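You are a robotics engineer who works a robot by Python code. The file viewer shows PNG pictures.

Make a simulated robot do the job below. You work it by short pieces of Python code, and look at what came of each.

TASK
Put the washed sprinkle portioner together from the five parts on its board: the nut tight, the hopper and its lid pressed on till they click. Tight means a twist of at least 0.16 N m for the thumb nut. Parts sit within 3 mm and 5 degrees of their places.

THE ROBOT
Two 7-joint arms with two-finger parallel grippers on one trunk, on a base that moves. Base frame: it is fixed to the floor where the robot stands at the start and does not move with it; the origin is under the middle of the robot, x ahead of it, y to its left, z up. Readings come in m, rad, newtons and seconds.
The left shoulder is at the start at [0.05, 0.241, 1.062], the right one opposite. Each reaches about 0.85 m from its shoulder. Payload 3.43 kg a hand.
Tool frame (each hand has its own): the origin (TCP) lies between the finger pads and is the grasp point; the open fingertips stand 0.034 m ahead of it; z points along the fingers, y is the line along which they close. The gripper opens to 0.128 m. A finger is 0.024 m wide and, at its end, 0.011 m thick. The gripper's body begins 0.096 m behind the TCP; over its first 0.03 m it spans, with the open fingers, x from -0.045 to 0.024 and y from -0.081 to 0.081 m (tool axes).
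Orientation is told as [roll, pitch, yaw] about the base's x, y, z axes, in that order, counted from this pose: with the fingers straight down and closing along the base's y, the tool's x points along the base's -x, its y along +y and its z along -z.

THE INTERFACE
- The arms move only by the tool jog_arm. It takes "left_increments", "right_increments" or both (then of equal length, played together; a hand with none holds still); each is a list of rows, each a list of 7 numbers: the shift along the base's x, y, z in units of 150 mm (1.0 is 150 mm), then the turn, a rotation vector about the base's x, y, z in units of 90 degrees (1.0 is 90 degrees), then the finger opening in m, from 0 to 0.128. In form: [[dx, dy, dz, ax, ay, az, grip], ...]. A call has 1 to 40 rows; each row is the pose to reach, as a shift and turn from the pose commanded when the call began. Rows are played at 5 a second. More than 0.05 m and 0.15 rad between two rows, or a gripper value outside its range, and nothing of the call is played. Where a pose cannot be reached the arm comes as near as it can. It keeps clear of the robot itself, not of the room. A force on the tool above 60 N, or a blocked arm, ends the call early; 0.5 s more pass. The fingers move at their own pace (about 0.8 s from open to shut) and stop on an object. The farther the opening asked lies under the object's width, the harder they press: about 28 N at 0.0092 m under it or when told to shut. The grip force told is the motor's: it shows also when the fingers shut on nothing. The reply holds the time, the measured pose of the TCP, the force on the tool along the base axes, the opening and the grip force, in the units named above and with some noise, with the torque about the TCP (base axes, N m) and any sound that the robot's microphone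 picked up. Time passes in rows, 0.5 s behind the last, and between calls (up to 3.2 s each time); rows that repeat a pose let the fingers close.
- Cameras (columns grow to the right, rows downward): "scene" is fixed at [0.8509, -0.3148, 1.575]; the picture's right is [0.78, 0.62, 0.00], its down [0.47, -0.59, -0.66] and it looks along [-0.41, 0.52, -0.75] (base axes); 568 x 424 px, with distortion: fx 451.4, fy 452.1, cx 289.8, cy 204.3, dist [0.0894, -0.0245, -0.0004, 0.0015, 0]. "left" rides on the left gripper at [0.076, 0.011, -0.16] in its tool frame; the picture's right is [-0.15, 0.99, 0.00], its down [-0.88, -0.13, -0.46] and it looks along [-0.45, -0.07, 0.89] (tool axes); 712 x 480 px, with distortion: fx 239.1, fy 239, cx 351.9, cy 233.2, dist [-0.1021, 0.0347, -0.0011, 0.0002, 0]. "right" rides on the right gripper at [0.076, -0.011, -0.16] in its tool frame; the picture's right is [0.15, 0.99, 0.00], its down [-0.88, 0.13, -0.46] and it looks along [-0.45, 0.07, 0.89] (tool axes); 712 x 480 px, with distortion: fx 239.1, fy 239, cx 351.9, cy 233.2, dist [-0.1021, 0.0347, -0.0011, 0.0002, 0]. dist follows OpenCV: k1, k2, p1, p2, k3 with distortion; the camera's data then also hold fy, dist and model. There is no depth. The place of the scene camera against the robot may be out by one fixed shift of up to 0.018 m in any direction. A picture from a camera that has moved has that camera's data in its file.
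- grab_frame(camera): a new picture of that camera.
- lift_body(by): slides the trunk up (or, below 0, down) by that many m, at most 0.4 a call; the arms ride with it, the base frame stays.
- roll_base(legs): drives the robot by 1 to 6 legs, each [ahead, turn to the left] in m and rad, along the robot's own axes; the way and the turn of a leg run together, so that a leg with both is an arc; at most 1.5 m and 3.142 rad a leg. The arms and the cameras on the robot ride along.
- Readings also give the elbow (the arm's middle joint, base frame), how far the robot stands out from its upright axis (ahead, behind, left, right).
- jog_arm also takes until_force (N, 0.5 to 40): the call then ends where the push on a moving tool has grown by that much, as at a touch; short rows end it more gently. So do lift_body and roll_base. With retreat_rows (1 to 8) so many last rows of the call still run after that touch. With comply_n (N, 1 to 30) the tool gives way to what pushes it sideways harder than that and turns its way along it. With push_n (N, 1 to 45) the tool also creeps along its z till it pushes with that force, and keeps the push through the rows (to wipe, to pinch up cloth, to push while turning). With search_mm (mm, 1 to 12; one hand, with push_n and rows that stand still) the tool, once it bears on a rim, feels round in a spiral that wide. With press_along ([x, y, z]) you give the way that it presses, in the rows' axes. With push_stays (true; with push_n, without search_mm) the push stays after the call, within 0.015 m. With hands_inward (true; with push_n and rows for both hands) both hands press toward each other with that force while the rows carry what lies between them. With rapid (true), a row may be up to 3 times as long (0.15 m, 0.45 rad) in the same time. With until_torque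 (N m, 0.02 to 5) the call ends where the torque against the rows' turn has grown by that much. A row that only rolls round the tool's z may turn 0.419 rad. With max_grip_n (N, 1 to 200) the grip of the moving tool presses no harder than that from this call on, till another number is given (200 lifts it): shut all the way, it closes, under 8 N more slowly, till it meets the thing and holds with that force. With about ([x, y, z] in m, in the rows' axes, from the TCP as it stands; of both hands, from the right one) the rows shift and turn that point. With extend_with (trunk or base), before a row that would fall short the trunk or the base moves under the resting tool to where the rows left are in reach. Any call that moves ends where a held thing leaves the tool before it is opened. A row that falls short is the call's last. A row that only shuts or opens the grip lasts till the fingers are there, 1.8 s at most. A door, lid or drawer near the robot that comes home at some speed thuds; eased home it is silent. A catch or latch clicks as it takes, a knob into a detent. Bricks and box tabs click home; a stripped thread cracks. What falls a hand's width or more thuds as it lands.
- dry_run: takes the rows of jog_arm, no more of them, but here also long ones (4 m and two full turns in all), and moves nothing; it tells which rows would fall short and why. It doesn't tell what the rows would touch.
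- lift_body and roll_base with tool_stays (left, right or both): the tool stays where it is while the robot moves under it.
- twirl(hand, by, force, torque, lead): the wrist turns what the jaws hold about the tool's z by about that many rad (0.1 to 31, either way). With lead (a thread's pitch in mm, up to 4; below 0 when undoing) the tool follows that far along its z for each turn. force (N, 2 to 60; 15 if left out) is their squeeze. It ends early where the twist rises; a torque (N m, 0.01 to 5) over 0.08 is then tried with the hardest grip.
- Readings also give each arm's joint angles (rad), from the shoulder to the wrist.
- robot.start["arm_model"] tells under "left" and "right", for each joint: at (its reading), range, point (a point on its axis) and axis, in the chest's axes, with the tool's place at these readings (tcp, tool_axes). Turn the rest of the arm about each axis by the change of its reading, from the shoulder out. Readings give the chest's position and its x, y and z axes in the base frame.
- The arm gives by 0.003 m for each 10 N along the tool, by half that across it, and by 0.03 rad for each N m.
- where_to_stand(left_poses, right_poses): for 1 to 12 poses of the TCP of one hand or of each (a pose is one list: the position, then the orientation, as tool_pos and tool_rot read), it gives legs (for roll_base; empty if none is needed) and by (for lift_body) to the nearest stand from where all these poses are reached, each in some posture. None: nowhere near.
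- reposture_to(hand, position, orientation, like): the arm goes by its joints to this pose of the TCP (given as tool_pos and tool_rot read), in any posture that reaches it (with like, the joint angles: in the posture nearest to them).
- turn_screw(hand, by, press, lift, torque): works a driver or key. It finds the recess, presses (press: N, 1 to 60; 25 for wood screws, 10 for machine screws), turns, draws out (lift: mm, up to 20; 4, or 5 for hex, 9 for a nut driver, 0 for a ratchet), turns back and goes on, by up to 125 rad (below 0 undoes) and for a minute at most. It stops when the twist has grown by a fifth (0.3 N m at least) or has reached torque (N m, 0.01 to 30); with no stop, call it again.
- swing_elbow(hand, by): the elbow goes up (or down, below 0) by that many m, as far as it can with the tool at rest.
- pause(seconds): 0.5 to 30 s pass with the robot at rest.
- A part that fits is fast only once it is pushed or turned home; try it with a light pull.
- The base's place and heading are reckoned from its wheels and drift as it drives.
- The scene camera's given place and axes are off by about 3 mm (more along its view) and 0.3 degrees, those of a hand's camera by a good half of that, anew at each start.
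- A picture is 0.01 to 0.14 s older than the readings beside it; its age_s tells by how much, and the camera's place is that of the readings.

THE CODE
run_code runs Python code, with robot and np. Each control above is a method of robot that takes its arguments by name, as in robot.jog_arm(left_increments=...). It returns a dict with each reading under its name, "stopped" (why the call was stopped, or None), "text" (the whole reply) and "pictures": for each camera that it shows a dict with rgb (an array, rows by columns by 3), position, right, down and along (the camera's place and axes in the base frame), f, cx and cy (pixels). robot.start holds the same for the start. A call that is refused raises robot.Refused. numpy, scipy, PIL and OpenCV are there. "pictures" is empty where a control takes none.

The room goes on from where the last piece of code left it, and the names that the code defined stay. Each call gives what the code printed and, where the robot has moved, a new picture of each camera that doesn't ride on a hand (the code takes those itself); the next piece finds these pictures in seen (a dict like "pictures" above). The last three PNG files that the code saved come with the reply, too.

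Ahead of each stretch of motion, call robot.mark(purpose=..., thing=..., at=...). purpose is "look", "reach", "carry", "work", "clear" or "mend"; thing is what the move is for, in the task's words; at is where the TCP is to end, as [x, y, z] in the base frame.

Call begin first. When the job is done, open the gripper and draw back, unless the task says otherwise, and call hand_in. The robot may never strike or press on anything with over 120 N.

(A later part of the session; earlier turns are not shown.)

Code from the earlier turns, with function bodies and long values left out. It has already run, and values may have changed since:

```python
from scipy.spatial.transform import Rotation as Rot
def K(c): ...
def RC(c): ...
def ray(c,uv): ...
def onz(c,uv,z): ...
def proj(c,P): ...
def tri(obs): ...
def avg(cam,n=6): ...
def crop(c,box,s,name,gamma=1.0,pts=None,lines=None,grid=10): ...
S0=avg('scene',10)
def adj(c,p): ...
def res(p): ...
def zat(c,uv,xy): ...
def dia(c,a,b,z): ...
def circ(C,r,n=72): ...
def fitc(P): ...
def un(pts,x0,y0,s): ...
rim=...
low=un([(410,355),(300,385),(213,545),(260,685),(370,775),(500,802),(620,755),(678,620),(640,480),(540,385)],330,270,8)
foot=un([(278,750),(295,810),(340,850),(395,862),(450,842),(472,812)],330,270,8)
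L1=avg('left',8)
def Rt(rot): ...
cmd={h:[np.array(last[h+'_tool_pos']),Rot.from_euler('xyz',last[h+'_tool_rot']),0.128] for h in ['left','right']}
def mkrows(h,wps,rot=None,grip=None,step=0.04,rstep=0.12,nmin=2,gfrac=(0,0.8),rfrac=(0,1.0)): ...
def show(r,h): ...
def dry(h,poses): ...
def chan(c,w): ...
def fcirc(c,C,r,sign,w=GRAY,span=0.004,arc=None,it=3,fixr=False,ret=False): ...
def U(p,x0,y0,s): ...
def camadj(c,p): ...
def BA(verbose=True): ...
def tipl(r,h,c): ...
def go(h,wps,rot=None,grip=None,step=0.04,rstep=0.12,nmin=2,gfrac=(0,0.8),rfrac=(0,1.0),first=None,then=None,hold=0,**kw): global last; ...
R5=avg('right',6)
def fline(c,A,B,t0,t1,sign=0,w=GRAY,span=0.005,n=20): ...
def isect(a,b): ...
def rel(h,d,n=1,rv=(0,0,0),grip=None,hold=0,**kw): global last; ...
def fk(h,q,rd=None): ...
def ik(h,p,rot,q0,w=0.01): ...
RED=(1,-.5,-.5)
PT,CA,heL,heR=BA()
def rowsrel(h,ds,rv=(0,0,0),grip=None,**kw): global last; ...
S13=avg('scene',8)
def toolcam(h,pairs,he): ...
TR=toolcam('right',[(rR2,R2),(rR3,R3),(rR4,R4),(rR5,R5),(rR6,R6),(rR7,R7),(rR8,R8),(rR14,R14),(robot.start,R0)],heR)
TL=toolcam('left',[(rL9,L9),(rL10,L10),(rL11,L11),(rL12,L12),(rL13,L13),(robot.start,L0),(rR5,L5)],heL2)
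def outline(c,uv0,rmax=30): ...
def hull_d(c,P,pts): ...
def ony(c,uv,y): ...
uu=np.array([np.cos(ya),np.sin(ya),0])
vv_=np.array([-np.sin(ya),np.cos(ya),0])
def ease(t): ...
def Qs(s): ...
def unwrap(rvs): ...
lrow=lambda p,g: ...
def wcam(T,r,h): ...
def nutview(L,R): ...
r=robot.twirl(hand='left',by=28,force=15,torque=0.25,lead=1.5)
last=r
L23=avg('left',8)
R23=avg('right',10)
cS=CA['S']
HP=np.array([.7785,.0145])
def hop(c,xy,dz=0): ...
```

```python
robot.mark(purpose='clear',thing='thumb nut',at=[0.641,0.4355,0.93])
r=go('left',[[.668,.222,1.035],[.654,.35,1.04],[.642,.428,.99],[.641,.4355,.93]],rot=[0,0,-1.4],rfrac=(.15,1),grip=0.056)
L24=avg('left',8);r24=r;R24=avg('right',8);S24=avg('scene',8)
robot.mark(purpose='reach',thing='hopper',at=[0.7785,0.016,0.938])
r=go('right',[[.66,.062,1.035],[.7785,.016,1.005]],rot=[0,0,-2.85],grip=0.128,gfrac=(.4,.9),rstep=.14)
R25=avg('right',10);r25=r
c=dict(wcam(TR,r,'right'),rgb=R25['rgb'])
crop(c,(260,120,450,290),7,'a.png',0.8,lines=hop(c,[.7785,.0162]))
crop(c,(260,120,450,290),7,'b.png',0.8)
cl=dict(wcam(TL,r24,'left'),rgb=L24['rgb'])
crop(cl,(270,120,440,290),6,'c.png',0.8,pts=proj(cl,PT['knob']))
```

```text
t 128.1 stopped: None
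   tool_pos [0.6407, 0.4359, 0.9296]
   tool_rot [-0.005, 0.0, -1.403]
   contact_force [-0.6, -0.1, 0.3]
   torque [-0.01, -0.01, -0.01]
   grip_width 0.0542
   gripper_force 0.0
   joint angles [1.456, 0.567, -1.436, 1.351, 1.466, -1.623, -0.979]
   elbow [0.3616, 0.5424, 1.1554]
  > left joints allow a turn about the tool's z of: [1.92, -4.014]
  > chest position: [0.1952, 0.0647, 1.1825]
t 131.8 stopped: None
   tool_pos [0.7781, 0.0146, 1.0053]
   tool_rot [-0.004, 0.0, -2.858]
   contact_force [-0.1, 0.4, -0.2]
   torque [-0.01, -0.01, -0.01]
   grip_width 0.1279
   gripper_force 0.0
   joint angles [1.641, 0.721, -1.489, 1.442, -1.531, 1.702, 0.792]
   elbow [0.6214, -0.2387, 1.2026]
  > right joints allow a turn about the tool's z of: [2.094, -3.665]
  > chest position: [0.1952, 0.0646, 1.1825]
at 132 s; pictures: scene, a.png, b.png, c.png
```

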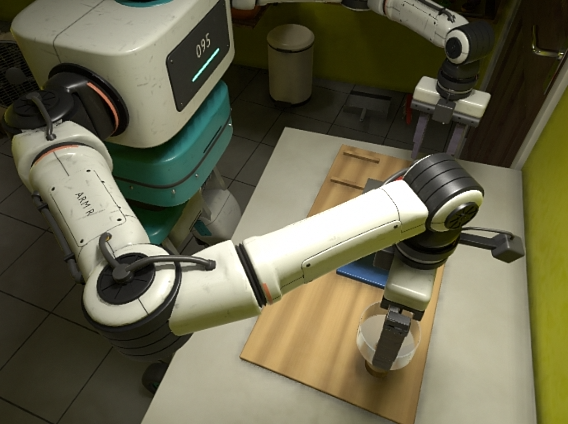

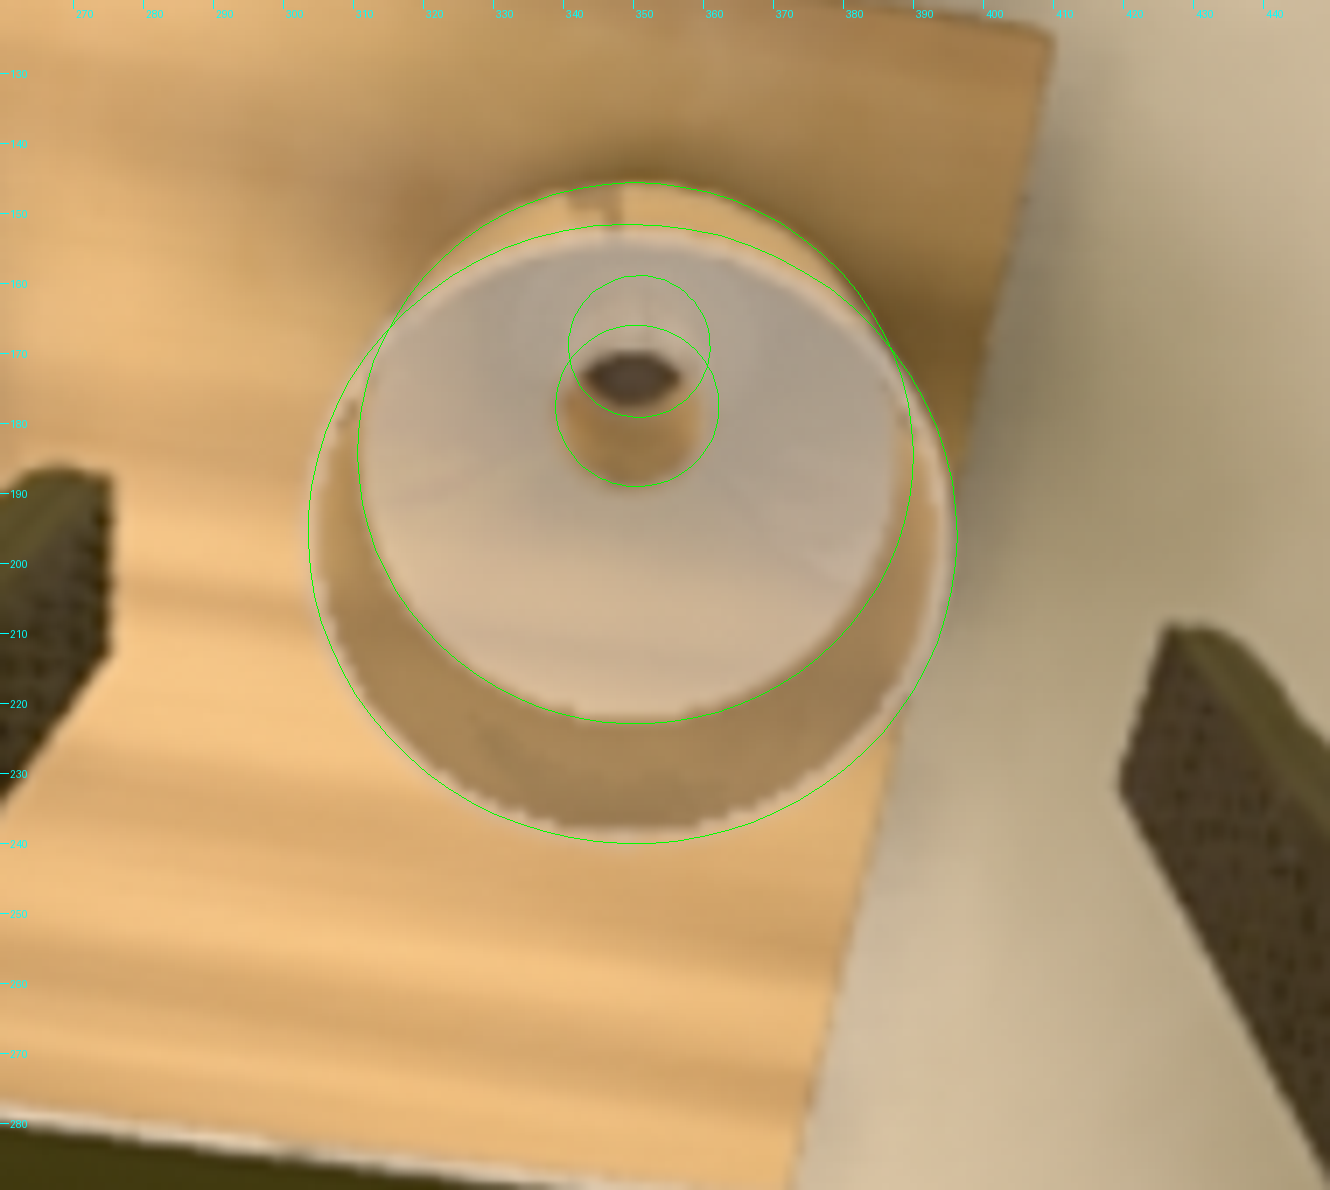

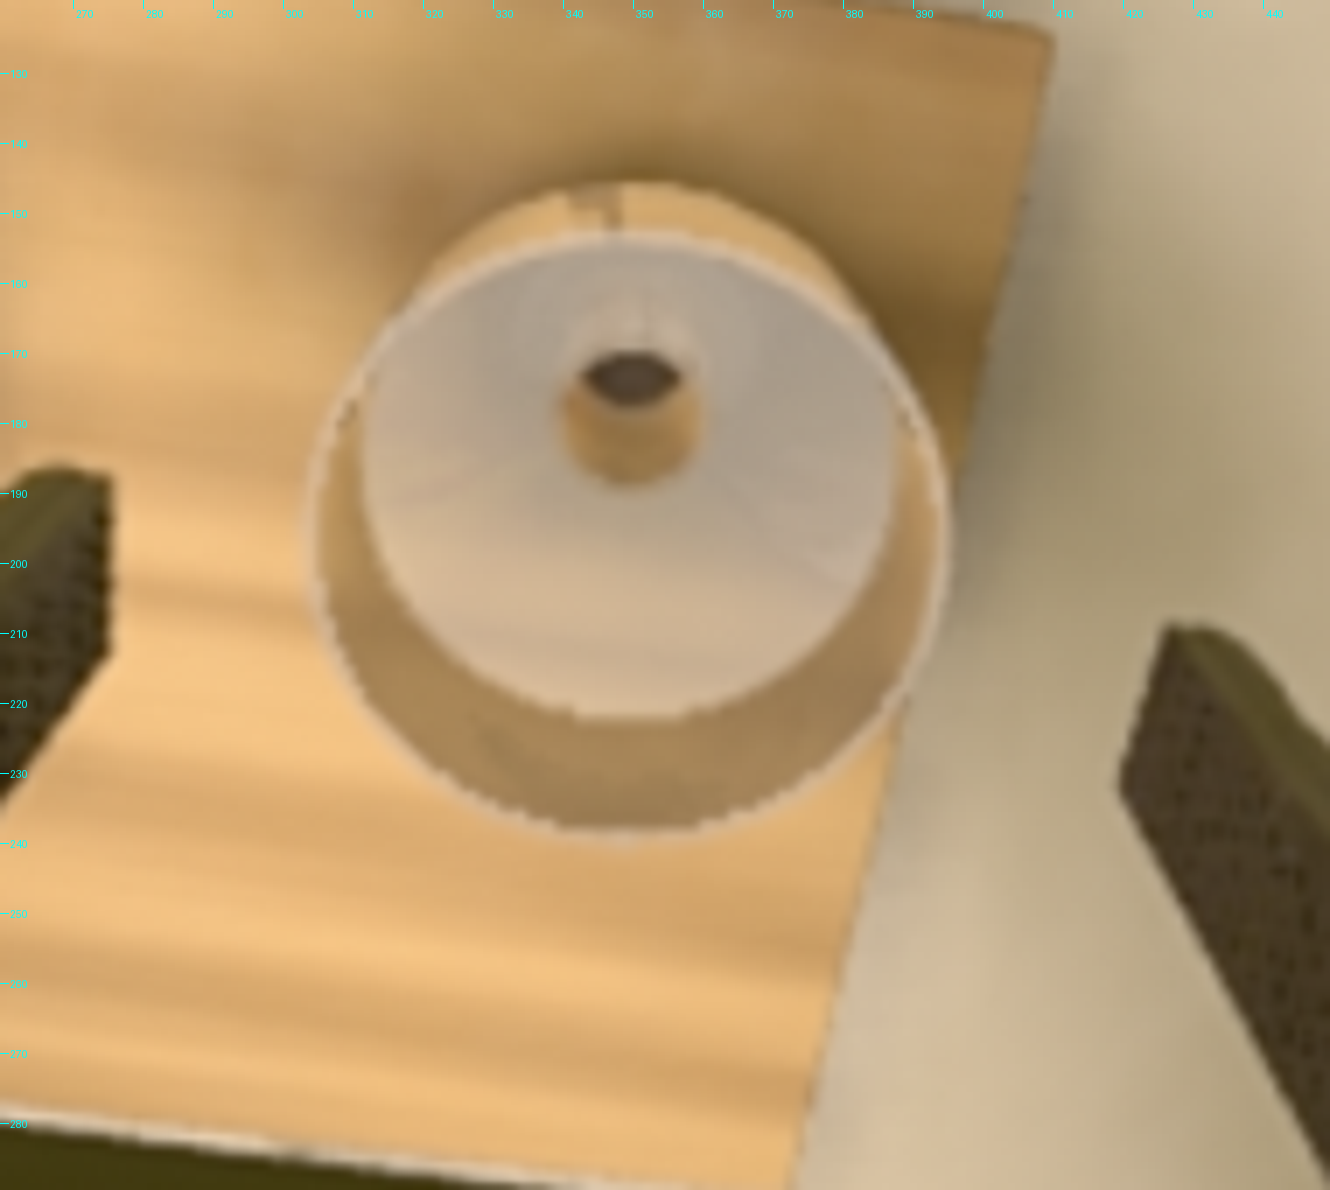

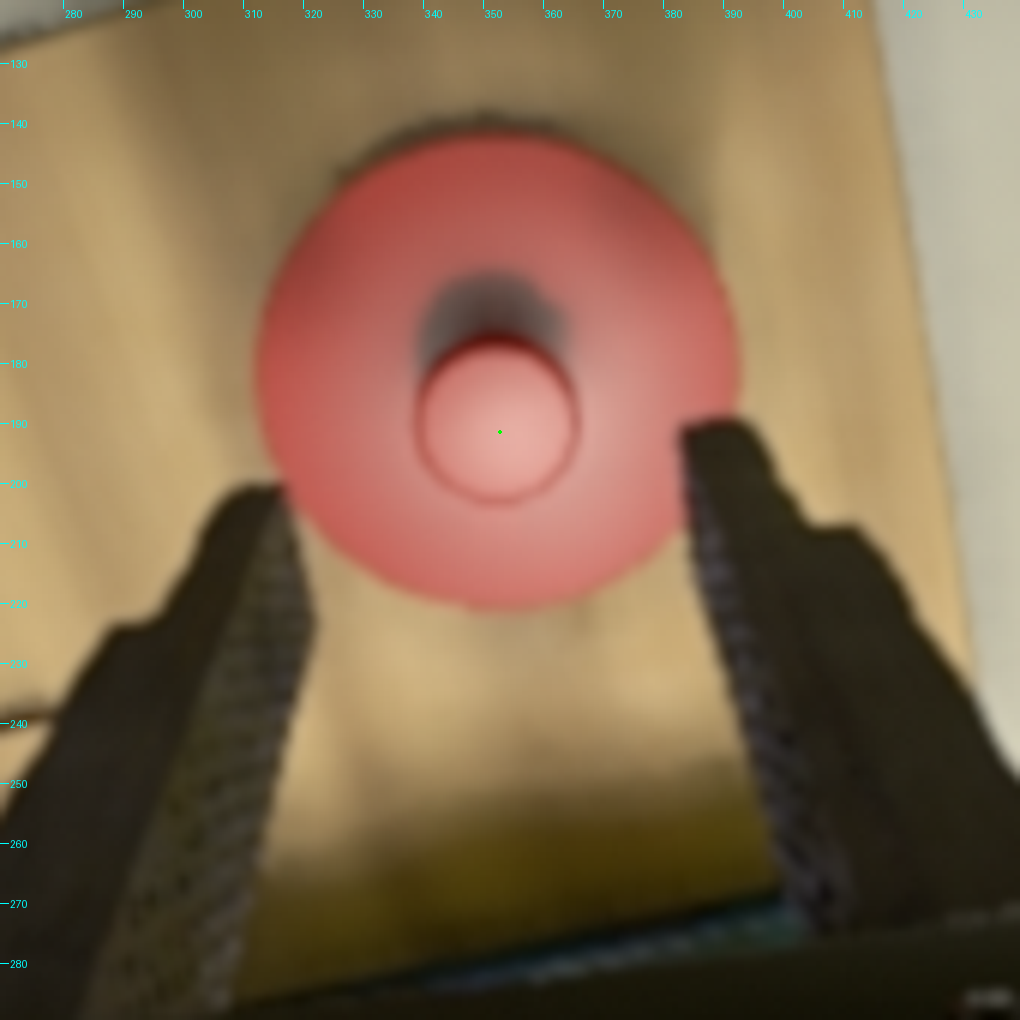

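```python
r=go('right',[[.7783,.0175,.938]],rot=[0.002,0,-2.85],grip=0.108,step=.02)
r=rel('right',[0,0,0],grip=0.0,max_grip_n=30)
R26=avg('right',10);r26=r;S26=avg('scene',8)
c=dict(wcam(TR,r,'right'),rgb=R26['rgb'])
crop(c,(260,120,450,290),7,'a.png',0.8,lines=hop(c,r['right_tool_pos']))
crop(S26,(340,285,440,390),10,'b.png',0.9,lines=hop(CA['S'],[.7785,.0162]))
```

```text
t 133.2 stopped: None
   tool_pos [0.7772, 0.0167, 0.9401]
   tool_rot [-0.004, -0.002, -2.858]
   contact_force [0.0, 0.9, -0.2]
   torque [0.0, -0.02, -0.01]
   grip_width 0.108
   gripper_force 0.0
   joint angles [1.546, 0.724, -1.557, 1.459, -1.587, 1.566, 0.801]
   elbow [0.6207, -0.2395, 1.1756]
  > right joints allow a turn about the tool's z of: [2.094, -3.665]
  > chest position: [0.1946, 0.0643, 1.1819]
t 134.3 stopped: None
   tool_pos [0.7773, 0.0168, 0.9401]
   tool_rot [-0.006, 0.0, -2.858]
   contact_force [0.1, 0.3, 0.3]
   torque [0.02, -0.02, -0.01]
   grip_width 0.0891
   gripper_force 27.8
   joint angles [1.546, 0.724, -1.555, 1.459, -1.585, 1.566, 0.799]
   elbow [0.6207, -0.2395, 1.1756]
  > right joints allow a turn about the tool's z of: [2.094, -3.665]
  > chest position: [0.1946, 0.0643, 1.1819]
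at 134 s; pictures: scene, a.png, b.png
```

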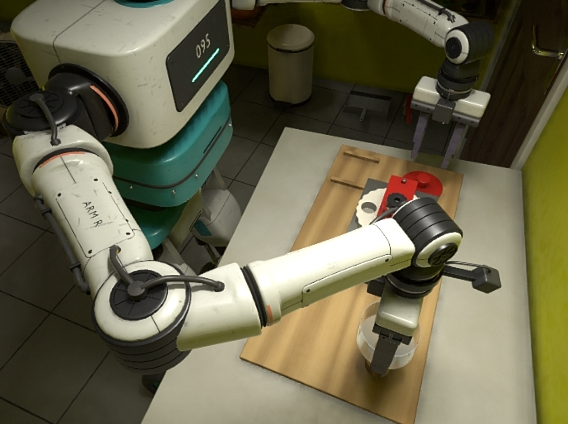

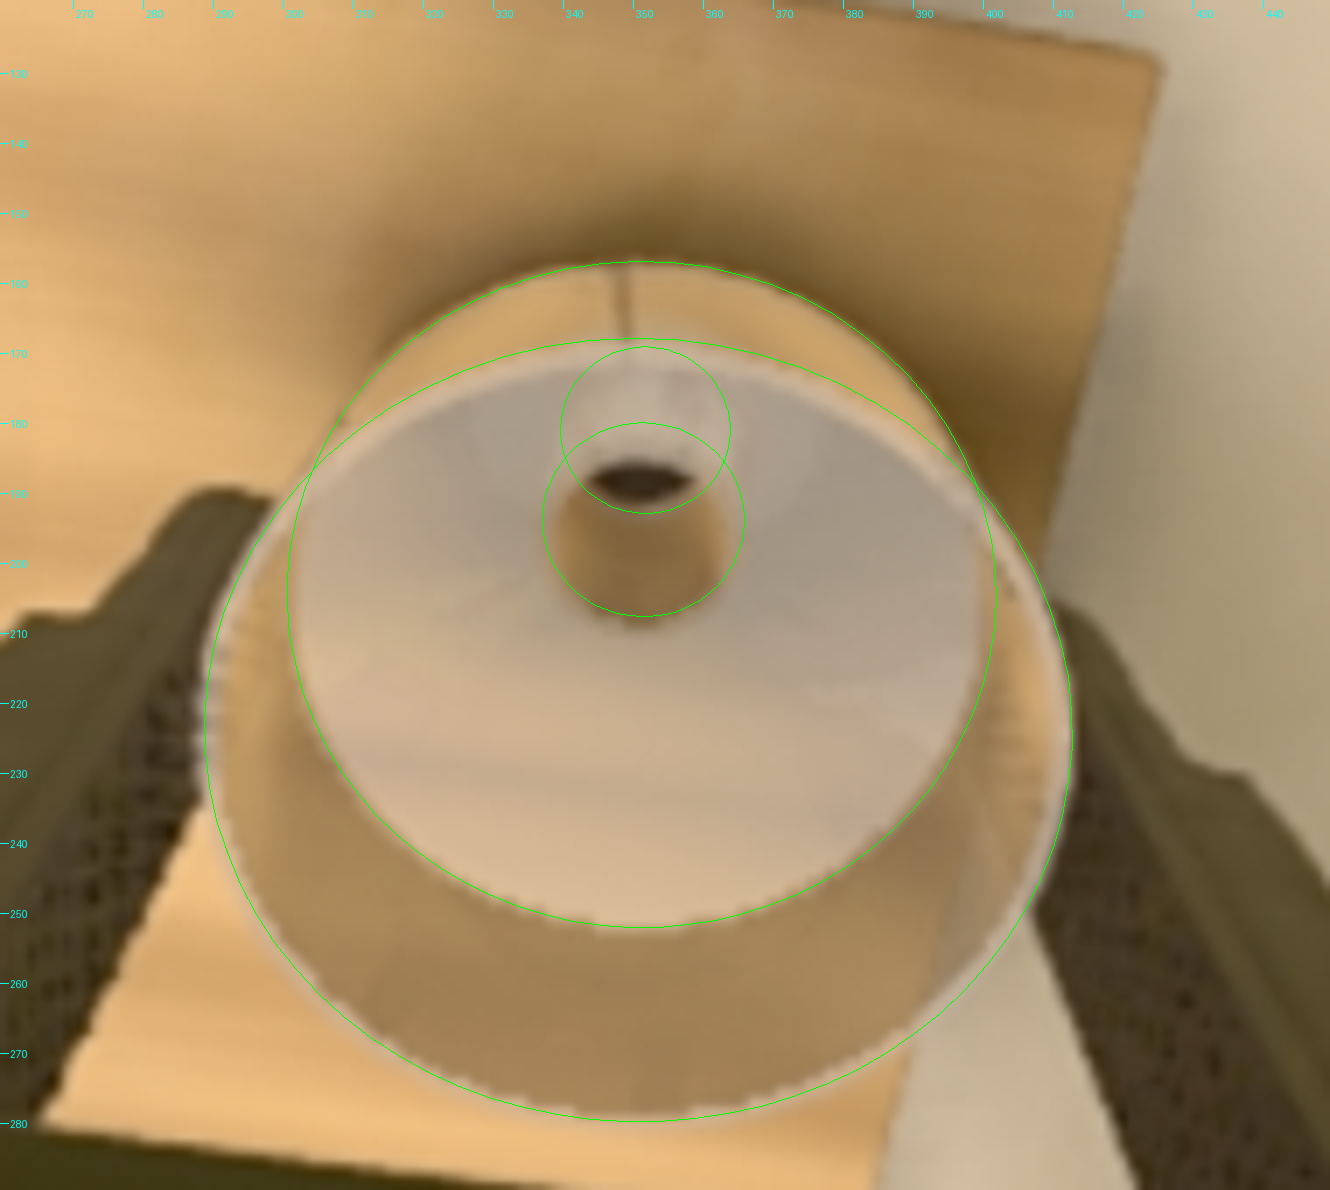

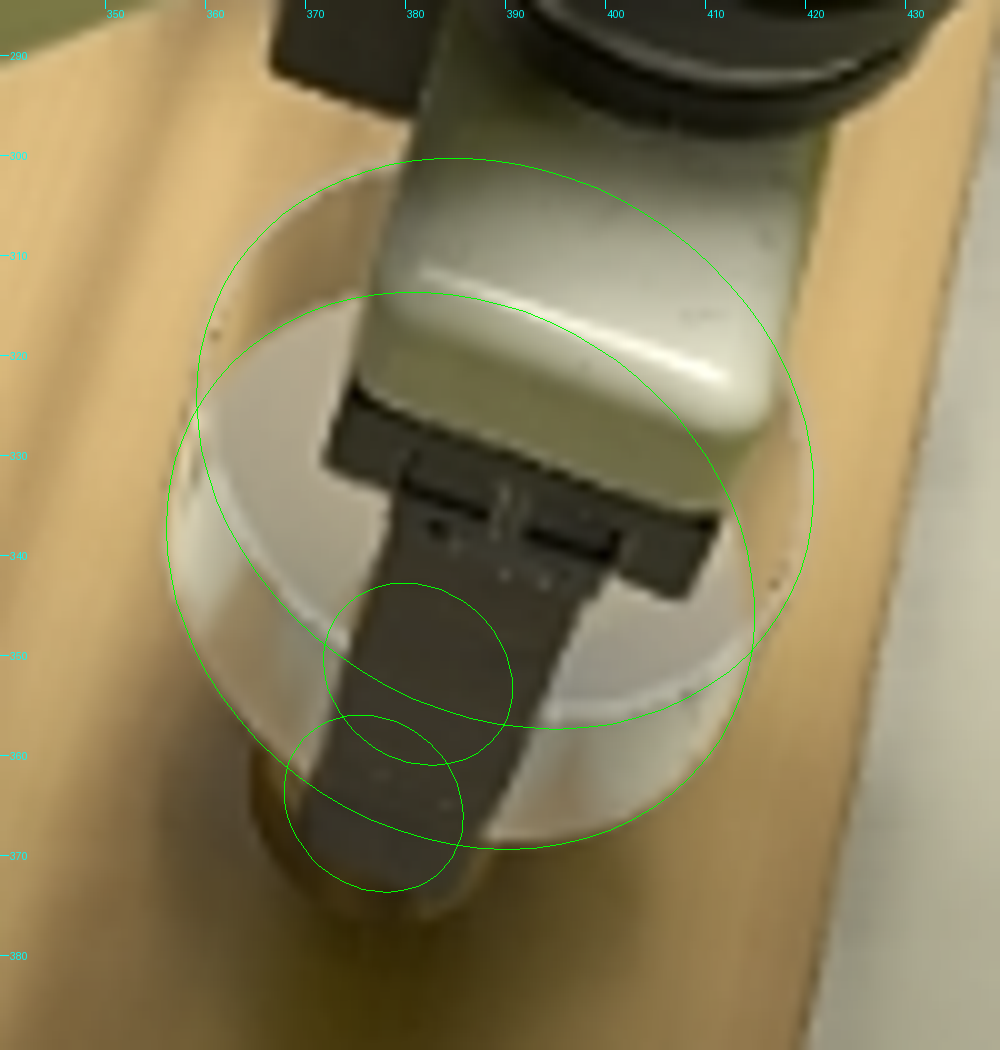

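```python
cS=dict(CA['S'],rgb=S24['rgb']);SK=fcirc(cS,[.683,.174,.9565],.0152,1,w=(1,0,0),span=.003);print('socket scene',SK)
robot.mark(purpose='carry',thing='hopper into the bridge socket',at=[0.6825,0.1745,1.074])
r=go('right',[[.7783,.0175,.99],[.765,.04,1.08],[.715,.12,1.115],[.683,.175,1.096]],rot=[0.003,0,-2.85],step=.035)
R27=avg('right',12);r27=r;S27=avg('scene',12)
c=dict(wcam(TR,r,'right'),rgb=R27['rgb'])
crop(c,(240,100,450,290),6,'a.png',0.8,pts=proj(c,[PT[k] for k in ['axt','postt','d2','deckc','d3']]+[SK[0]]))
crop(S27,(350,150,440,255),11,'b.png',0.8)
crop(dict(c,rgb=np.clip((c['rgb']-60)*2,0,255)),(300,140,400,230),12,'c.png',1)
```

```text
socket scene (array([0.6822, 0.1732, 0.9565]), np.float64(0.015081555677086642), np.float64(0.00019485352231520155), 72)
t 137.6 stopped: None
   tool_pos [0.6834, 0.173, 1.097]
   tool_rot [-0.004, 0.0, -2.858]
   contact_force [0.7, 0.7, -1.0]
   torque [0.01, 0.02, 0.0]
   grip_width 0.0891
   gripper_force 28.0
   joint angles [1.894, 0.305, -1.564, 1.347, -1.29, 1.733, 1.133]
   elbow [0.6164, -0.1162, 1.2792]
  > right joints allow a turn about the tool's z of: [1.92, -4.014]
  > chest position: [0.1946, 0.0642, 1.1823]
at 138 s; pictures: scene, a.png, b.png, c.png
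```

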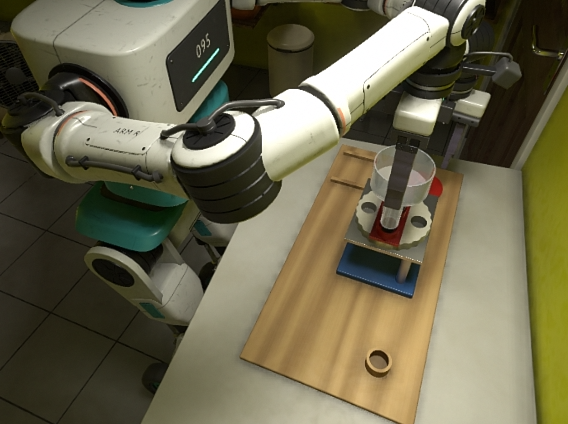

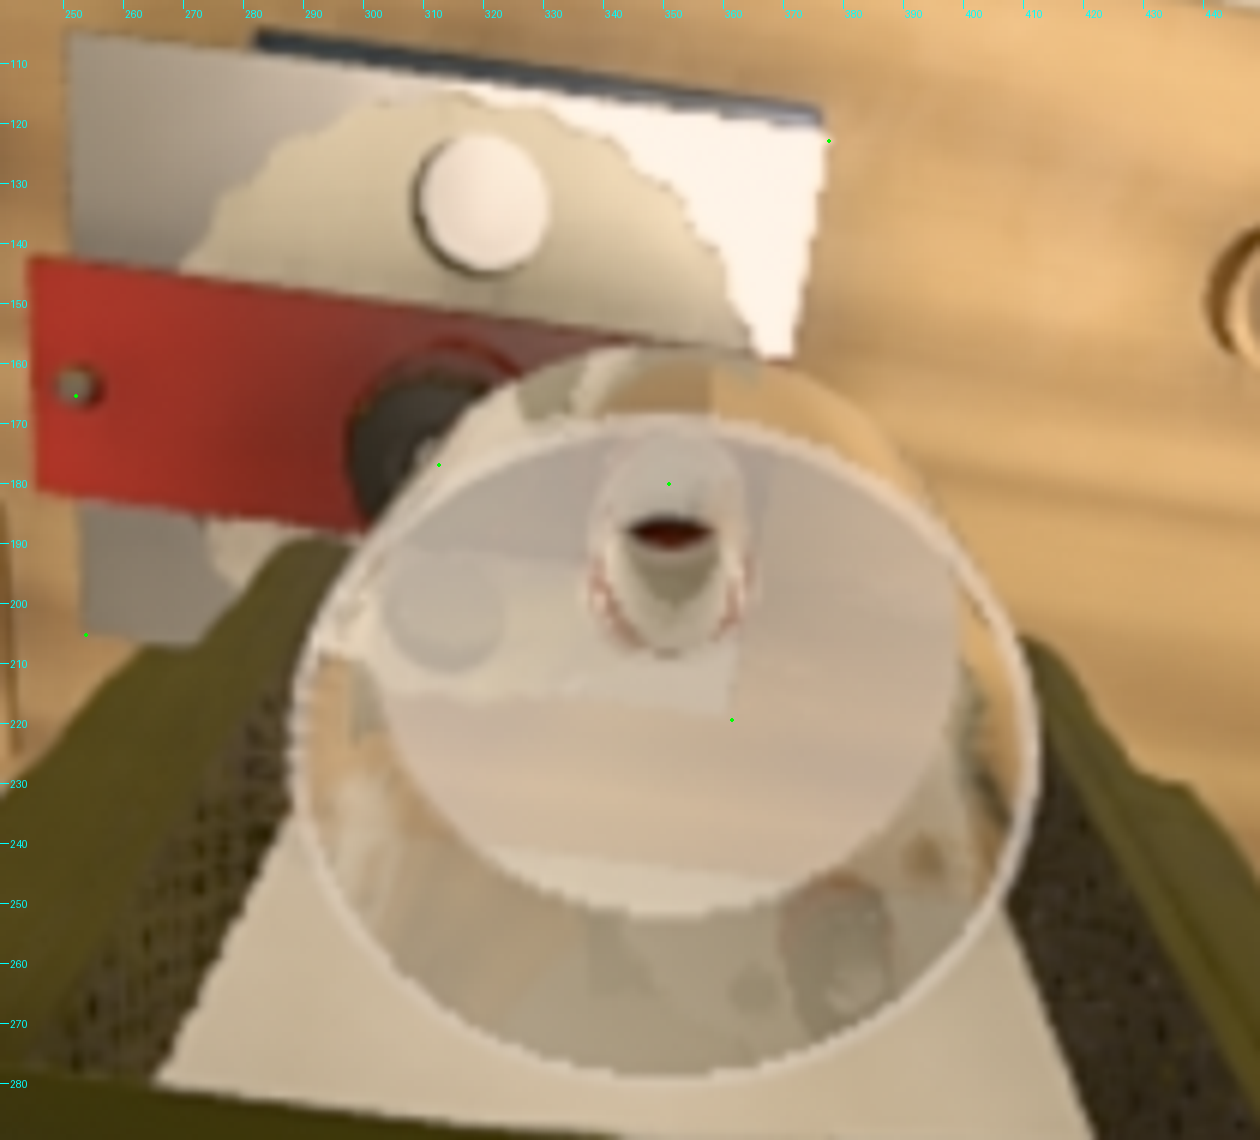

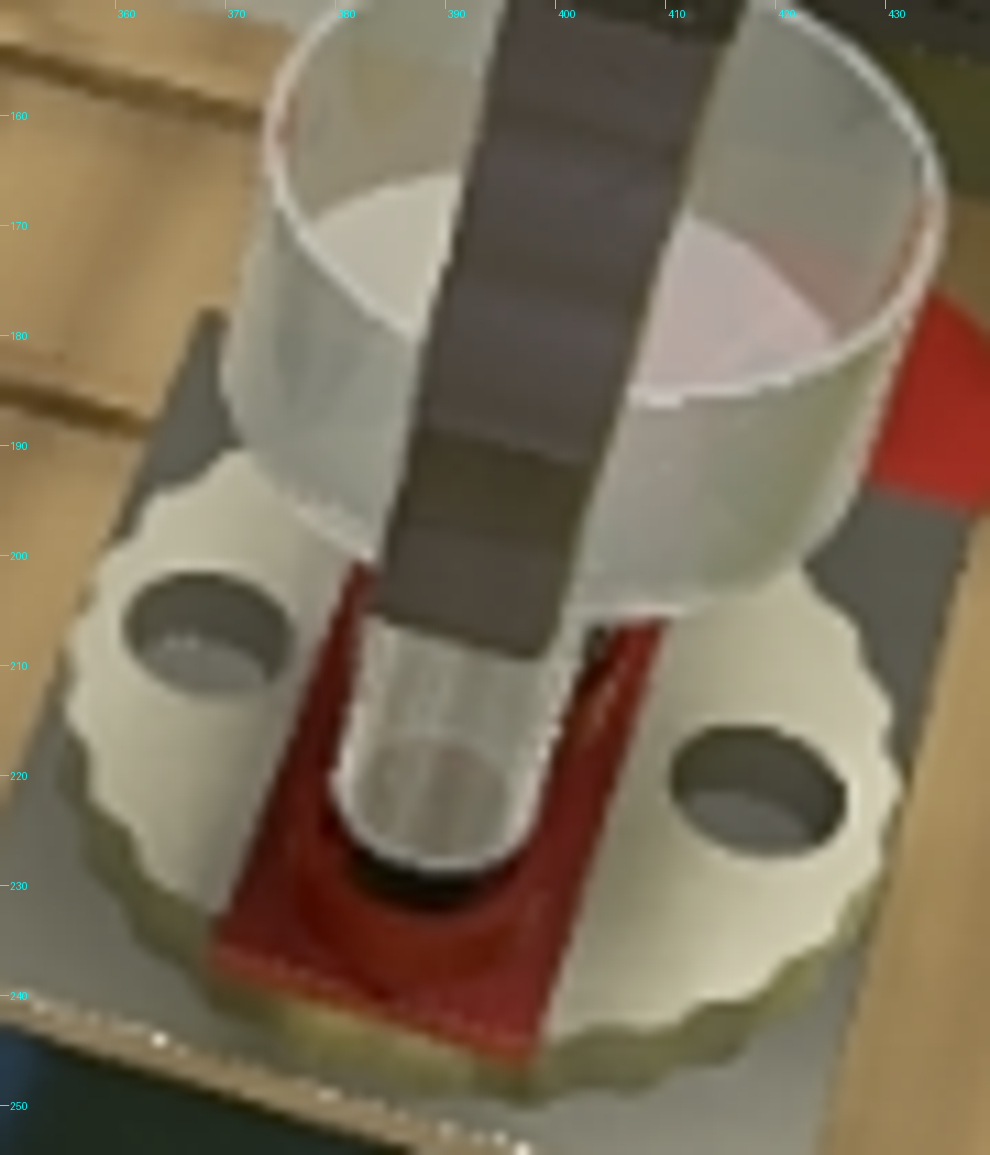

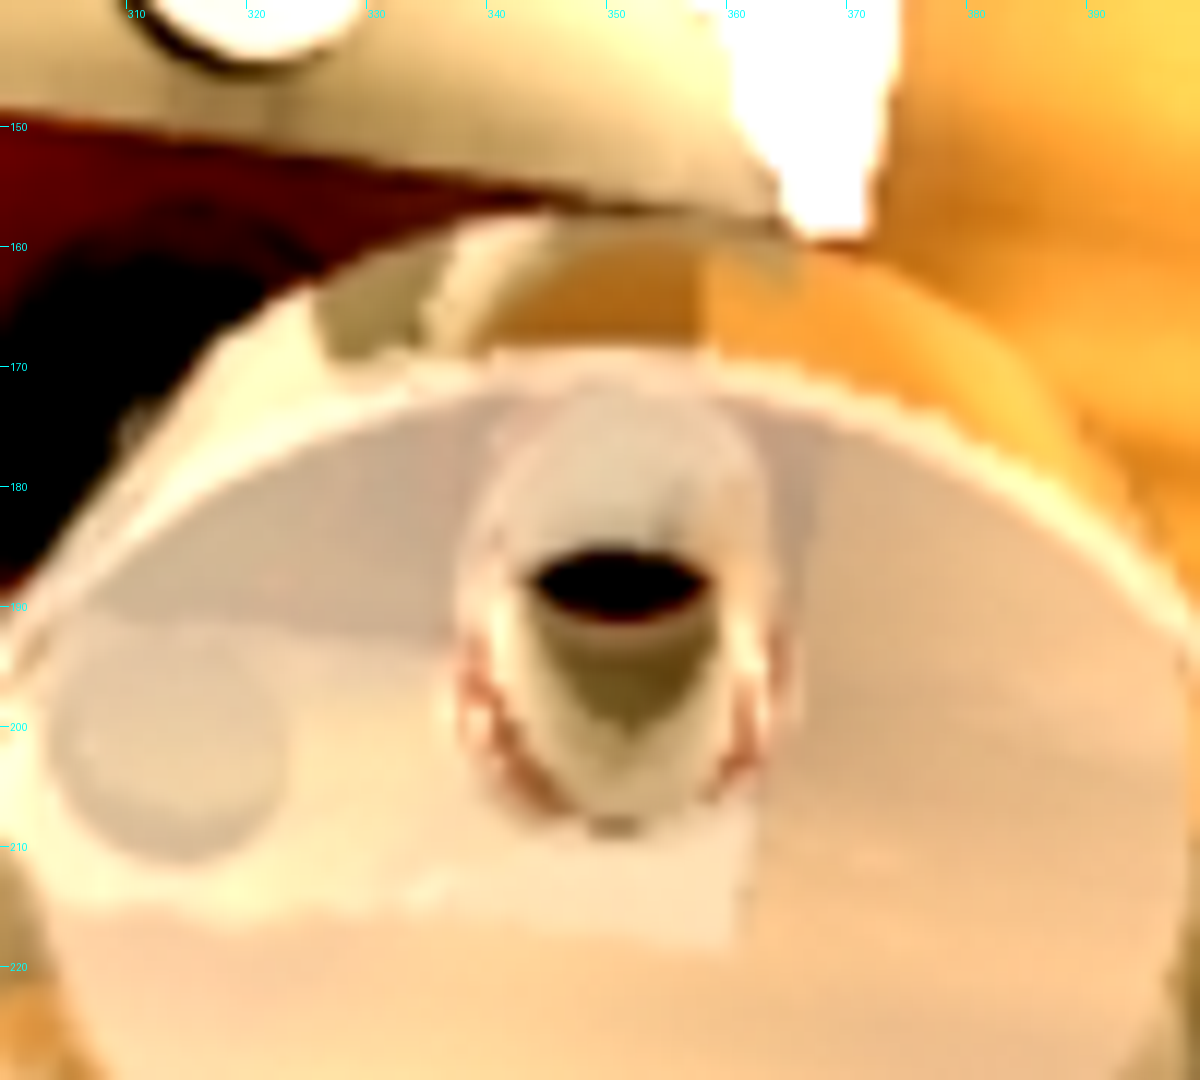

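```python
c=dict(wcam(TR,r27,'right'),rgb=R27['rgb']);cS=dict(CA['S'],rgb=S27['rgb'])
pa=fcirc(c,PT['axt']*[1,1,0]+.047*uu+[0,0,.937],.0142,0,span=.003,arc=[(60,220)],fixr=True)
pa=fcirc(c,pa[0],.0142,1,span=.003,arc=[(60,220)],fixr=True)
pb=fcirc(c,PT['axt']*[1,1,0]-.045*uu+[0,0,.937],.0142,1,span=.003)
pn=fcirc(c,PT['postt']+.002*uu,.004,1,w=RED,span=.002)
print('R pockets',pa,pb,(pa[0]+pb[0])/2,'pin',pn)
axR=(pa[0]+pb[0])/2
nb=onz(c,(351.2,191.6),.965)+.0125*uu;print('neck R',nb,'rel axle u,v',(nb-axR)@uu,(nb-axR)@vv_,'rel pin',(nb-pn[0])@uu,(nb-pn[0])@vv_)
sa=fcirc(cS,pa[0],.0142,1,span=.004);sb=fcirc(cS,pb[0],.0142,1,span=.004);axS=(sa[0]+sb[0])/2
hubS=fcirc(dict(cS,rgb=S13['rgb']),[.67,.218,.9598],.015,1,w=RED,span=.003)
print('S axle',axS,hubS,'socket rel hub',(SK[0]-hubS[0])@uu,(SK[0]-hubS[0])@vv_)
ns=fcirc(cS,[.683,.174,.965],.015,-1,span=.003,arc=[(-170,25)]);print('neck S',ns,(ns[0]-SK[0])@uu,(ns[0]-SK[0])@vv_)
rs=fcirc(cS,[.683,.174,1.102],.045,-1,span=.002,arc=[(-60,60),(140,240)]);print('rim S',rs,(rs[0]-SK[0])@uu,(rs[0]-SK[0])@vv_)
crop(S27,(370,205,410,245),25,'a.png',0.6,lines=[proj(cS,circ(ns[0],ns[1])),proj(cS,circ(SK[0],SK[1]))])
```

```text
R pockets (array([0.7146, 0.2326, 0.937 ]), 0.0142, np.float64(0.00018018444020035697), 40) (array([0.6269, 0.2061, 0.937 ]), np.float64(0.014536692705031226), np.float64(0.0001635795548165942), 69) [0.6708 0.2193 0.937 ] pin (array([0.6483, 0.296 , 0.9504]), np.float64(0.004473050993617277), np.float64(0.00025633022827754176), 72)
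neck R [0.6831 0.1713 0.965 ] rel axle u,v -0.002011736472764645 -0.04952796254616144 rel pin -0.002576694597306932 -0.12944244441530034
S axle [0.6702 0.2182 0.937 ] (array([0.67  , 0.2178, 0.9598]), np.float64(0.015217200405306396), np.float64(0.00015506748190454063), 72) socket rel hub -0.0011007890351240944 -0.04625815424020592
neck S (array([0.6815, 0.1753, 0.965 ]), np.float64(0.015377435398624788), np.float64(0.0002076429125618135), 49) -5.542483942516569e-05 0.0022347200537578124
rim S (array([0.6821, 0.1744, 1.102 ]), np.float64(0.045092747482474445), np.float64(0.00014601248365071762), 54) 0.0002476509586422856 0.001219107985095424
at 138 s; pictures: a.png
```

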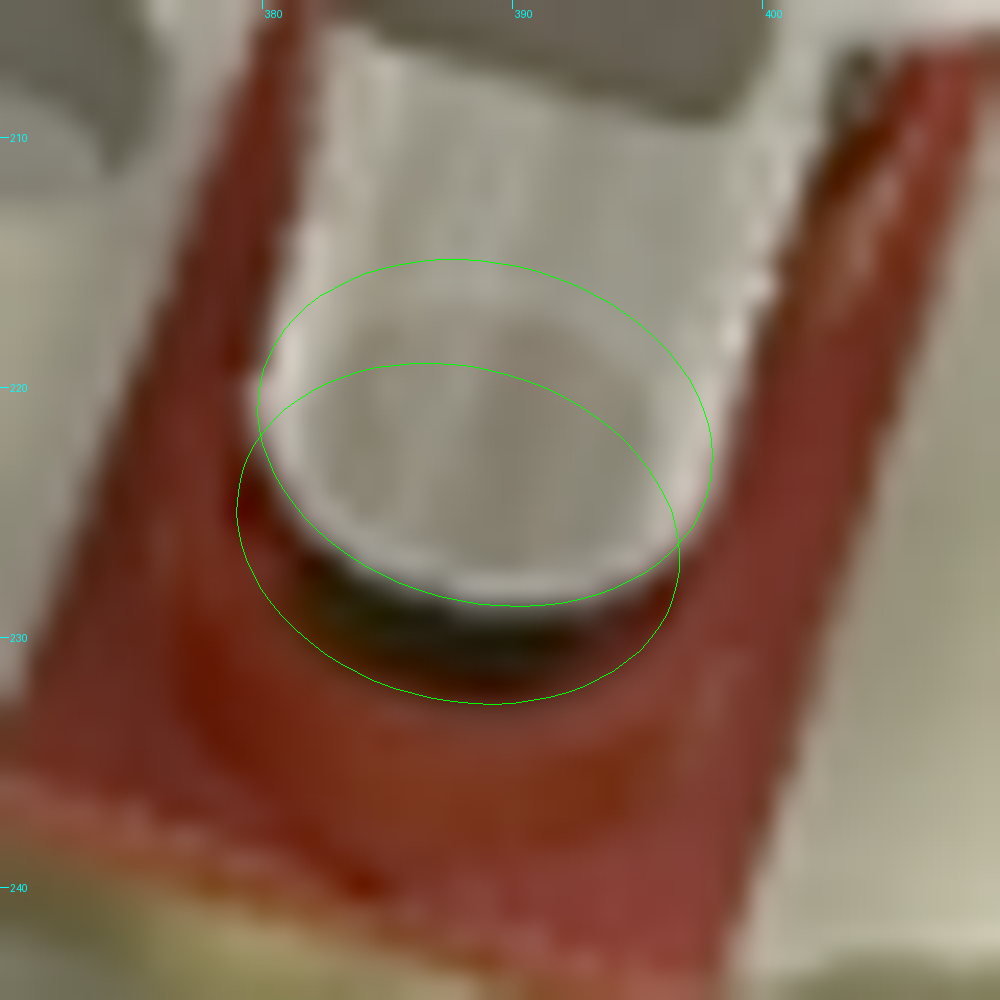

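```python
r=rowsrel('right',[[-.0002,.0004,-z] for z in (.004,.007,.010,.013,.016,.019,.022,.025,.028)],until_force=5)
R28=avg('right',8);r28=r;S28=avg('scene',12)
cS=dict(CA['S'],rgb=S28['rgb']);dz=r['right_tool_pos'][2]-1.097
ns=fcirc(cS,[.682,.174,.966+dz],.015,-1,span=.003,arc=[(-170,25)]);print('neck S',ns,(ns[0]-SK[0])@uu,(ns[0]-SK[0])@vv_)
rs=fcirc(cS,[.683,.174,1.102+dz],.045,-1,span=.002,arc=[(-60,60),(140,240)]);print('rim S',rs,(rs[0]-SK[0])@uu,(rs[0]-SK[0])@vv_)
crop(S28,(370,205,410,245),25,'a.png',0.6,lines=[proj(cS,circ(SK[0],SK[1]))])
crop(R28,(240,100,450,290),5,'b.png',0.8)
```

```text
t 140.1 stopped: stopped in row 9 (right hand): the force on the tool changed by as much as was asked; the commanded pose now lies on the row's line, as far along as the tool got
   tool_pos [0.6839, 0.1739, 1.0726]
   tool_rot [-0.007, 0.0, -2.856]
   contact_force [1.0, 0.6, 0.7]
   torque [0.0, -0.02, 0.0]
   grip_width 0.0891
   gripper_force 28.3
   joint angles [1.854, 0.316, -1.58, 1.377, -1.316, 1.689, 1.143]
   elbow [0.6244, -0.1197, 1.2642]
  > right joints allow a turn about the tool's z of: [1.92, -4.014]
  > chest position: [0.1946, 0.0643, 1.1823]
  > heard: snap
  > stopped in row 9 (right hand): the force on the tool changed by as much as was asked; the commanded pose now lies on the row's line, as far along as the tool got
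neck S (array([0.6831, 0.1735, 0.9416]), np.float64(0.011504246391919042), np.float64(0.0008131098409174496), 48) 0.0009380473002774143 7.93249130643747e-05
rim S (array([0.6829, 0.1762, 1.0776]), np.float64(0.04516003406855835), np.float64(0.000253333381269559), 55) 0.001460169750585667 0.0026768189795962
at 140 s; pictures: scene, a.png, b.png
```

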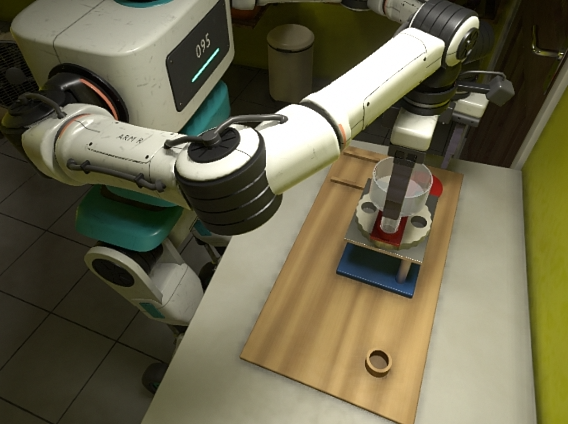

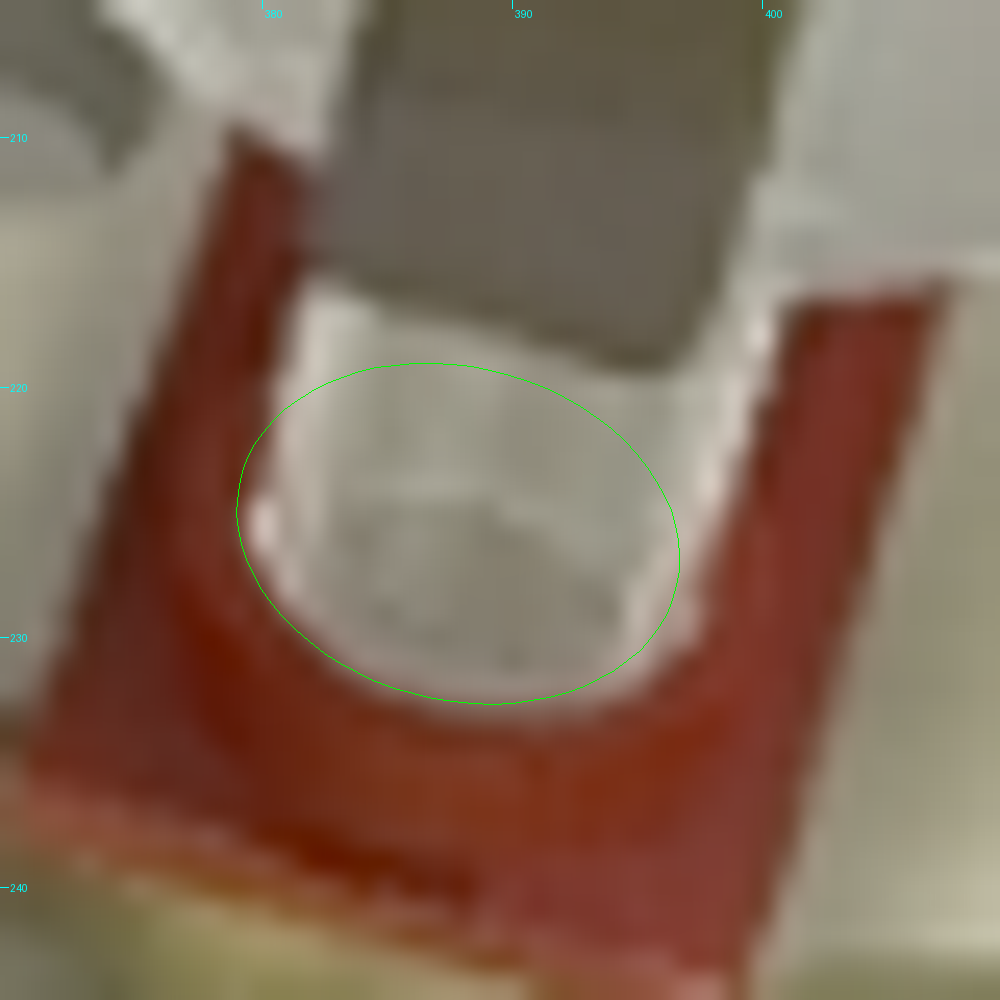

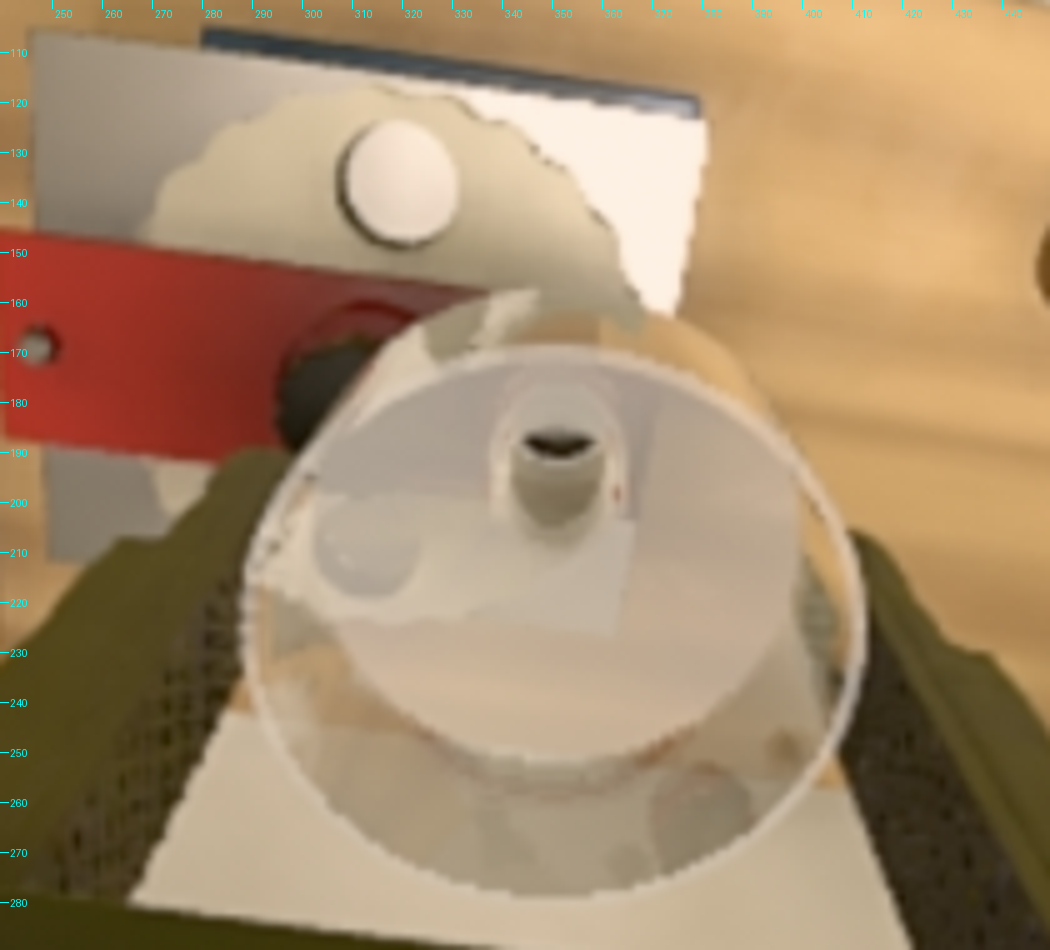

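```python
robot.mark(purpose='work',thing='hopper: press home and try with a light pull',at=[0.6839,0.1739,1.0725])
r=rowsrel('right',[[0,0,-z] for z in (.0015,.003,.0045,.006,.0075)],until_force=12)
z0=r['right_tool_pos'][2];f0=r['right_contact_force'][2]
up=(max(f0,0)+5)*0.0003
r=rel('right',[0,0,up],n=3,hold=2)
print('up',up,'moved',r['right_tool_pos'][2]-z0)
```

```text
t 141.8 stopped: stopped in row 5 (right hand): the force on the tool changed by as much as was asked; the commanded pose now lies on the row's line, as far along as the tool got
   tool_pos [0.6845, 0.176, 1.0729]
   tool_rot [-0.004, 0.002, -2.855]
   contact_force [0.6, -1.5, 1.8]
   torque [0.16, 0.09, 0.04]
   grip_width 0.0891
   gripper_force 28.1
   joint angles [1.854, 0.311, -1.581, 1.374, -1.319, 1.691, 1.141]
   elbow [0.6223, -0.1162, 1.27]
  > right joints allow a turn about the tool's z of: [1.92, -4.014]
  > chest position: [0.1944, 0.0641, 1.1822]
  > stopped in row 5 (right hand): the force on the tool changed by as much as was asked; the commanded pose now lies on the row's line, as far along as the tool got
t 142.9 stopped: None
   tool_pos [0.6842, 0.1758, 1.0745]
   tool_rot [0.0, 0.002, -2.855]
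   contact_force [-0.3, -0.6, -2.0]
   torque [-0.04, -0.03, -0.03]
   grip_width 0.0891
   gripper_force 28.2
   joint angles [1.859, 0.305, -1.581, 1.37, -1.319, 1.698, 1.143]
   elbow [0.619, -0.1154, 1.2693]
  > right joints allow a turn about the tool's z of: [1.92, -4.014]
  > chest position: [0.1947, 0.0644, 1.1823]
up 0.0020399999999999997 moved 0.0016000000000000458
at 143 s; pictures: scene
```

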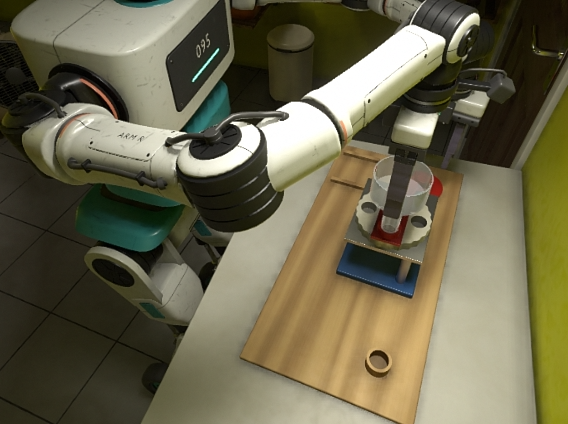

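```python
def rimS(z):
    S=avg('scene',10);cS=dict(CA['S'],rgb=S['rgb']);rs=fcirc(cS,[.683,.175,z],.045,-1,span=.003,arc=[(-60,60),(140,240)]);print('rim S',rs);return S
rimS(1.0776)
r=rel('right',[0,0,.0015],n=2,hold=3)
S29=rimS(1.0776)
```

```text
rim S (array([0.6826, 0.1787, 1.0776]), np.float64(0.04528431300908319), np.float64(0.00025322942755741026), 54)
t 144.0 stopped: None
   tool_pos [0.6836, 0.1755, 1.0762]
   tool_rot [0.0, 0.002, -2.857]
   contact_force [0.5, -0.2, -1.5]
   torque [-0.01, 0.01, -0.02]
   grip_width 0.0891
   gripper_force 27.8
   joint angles [1.859, 0.309, -1.581, 1.375, -1.318, 1.698, 1.145]
   elbow [0.6211, -0.1177, 1.2672]
  > right joints allow a turn about the tool's z of: [1.92, -4.014]
  > chest position: [0.1947, 0.0644, 1.1823]
rim S (array([0.6815, 0.1788, 1.0776]), np.float64(0.04526020236305006), np.float64(0.00021151846915858086), 55)
at 144 s; pictures: scene
```

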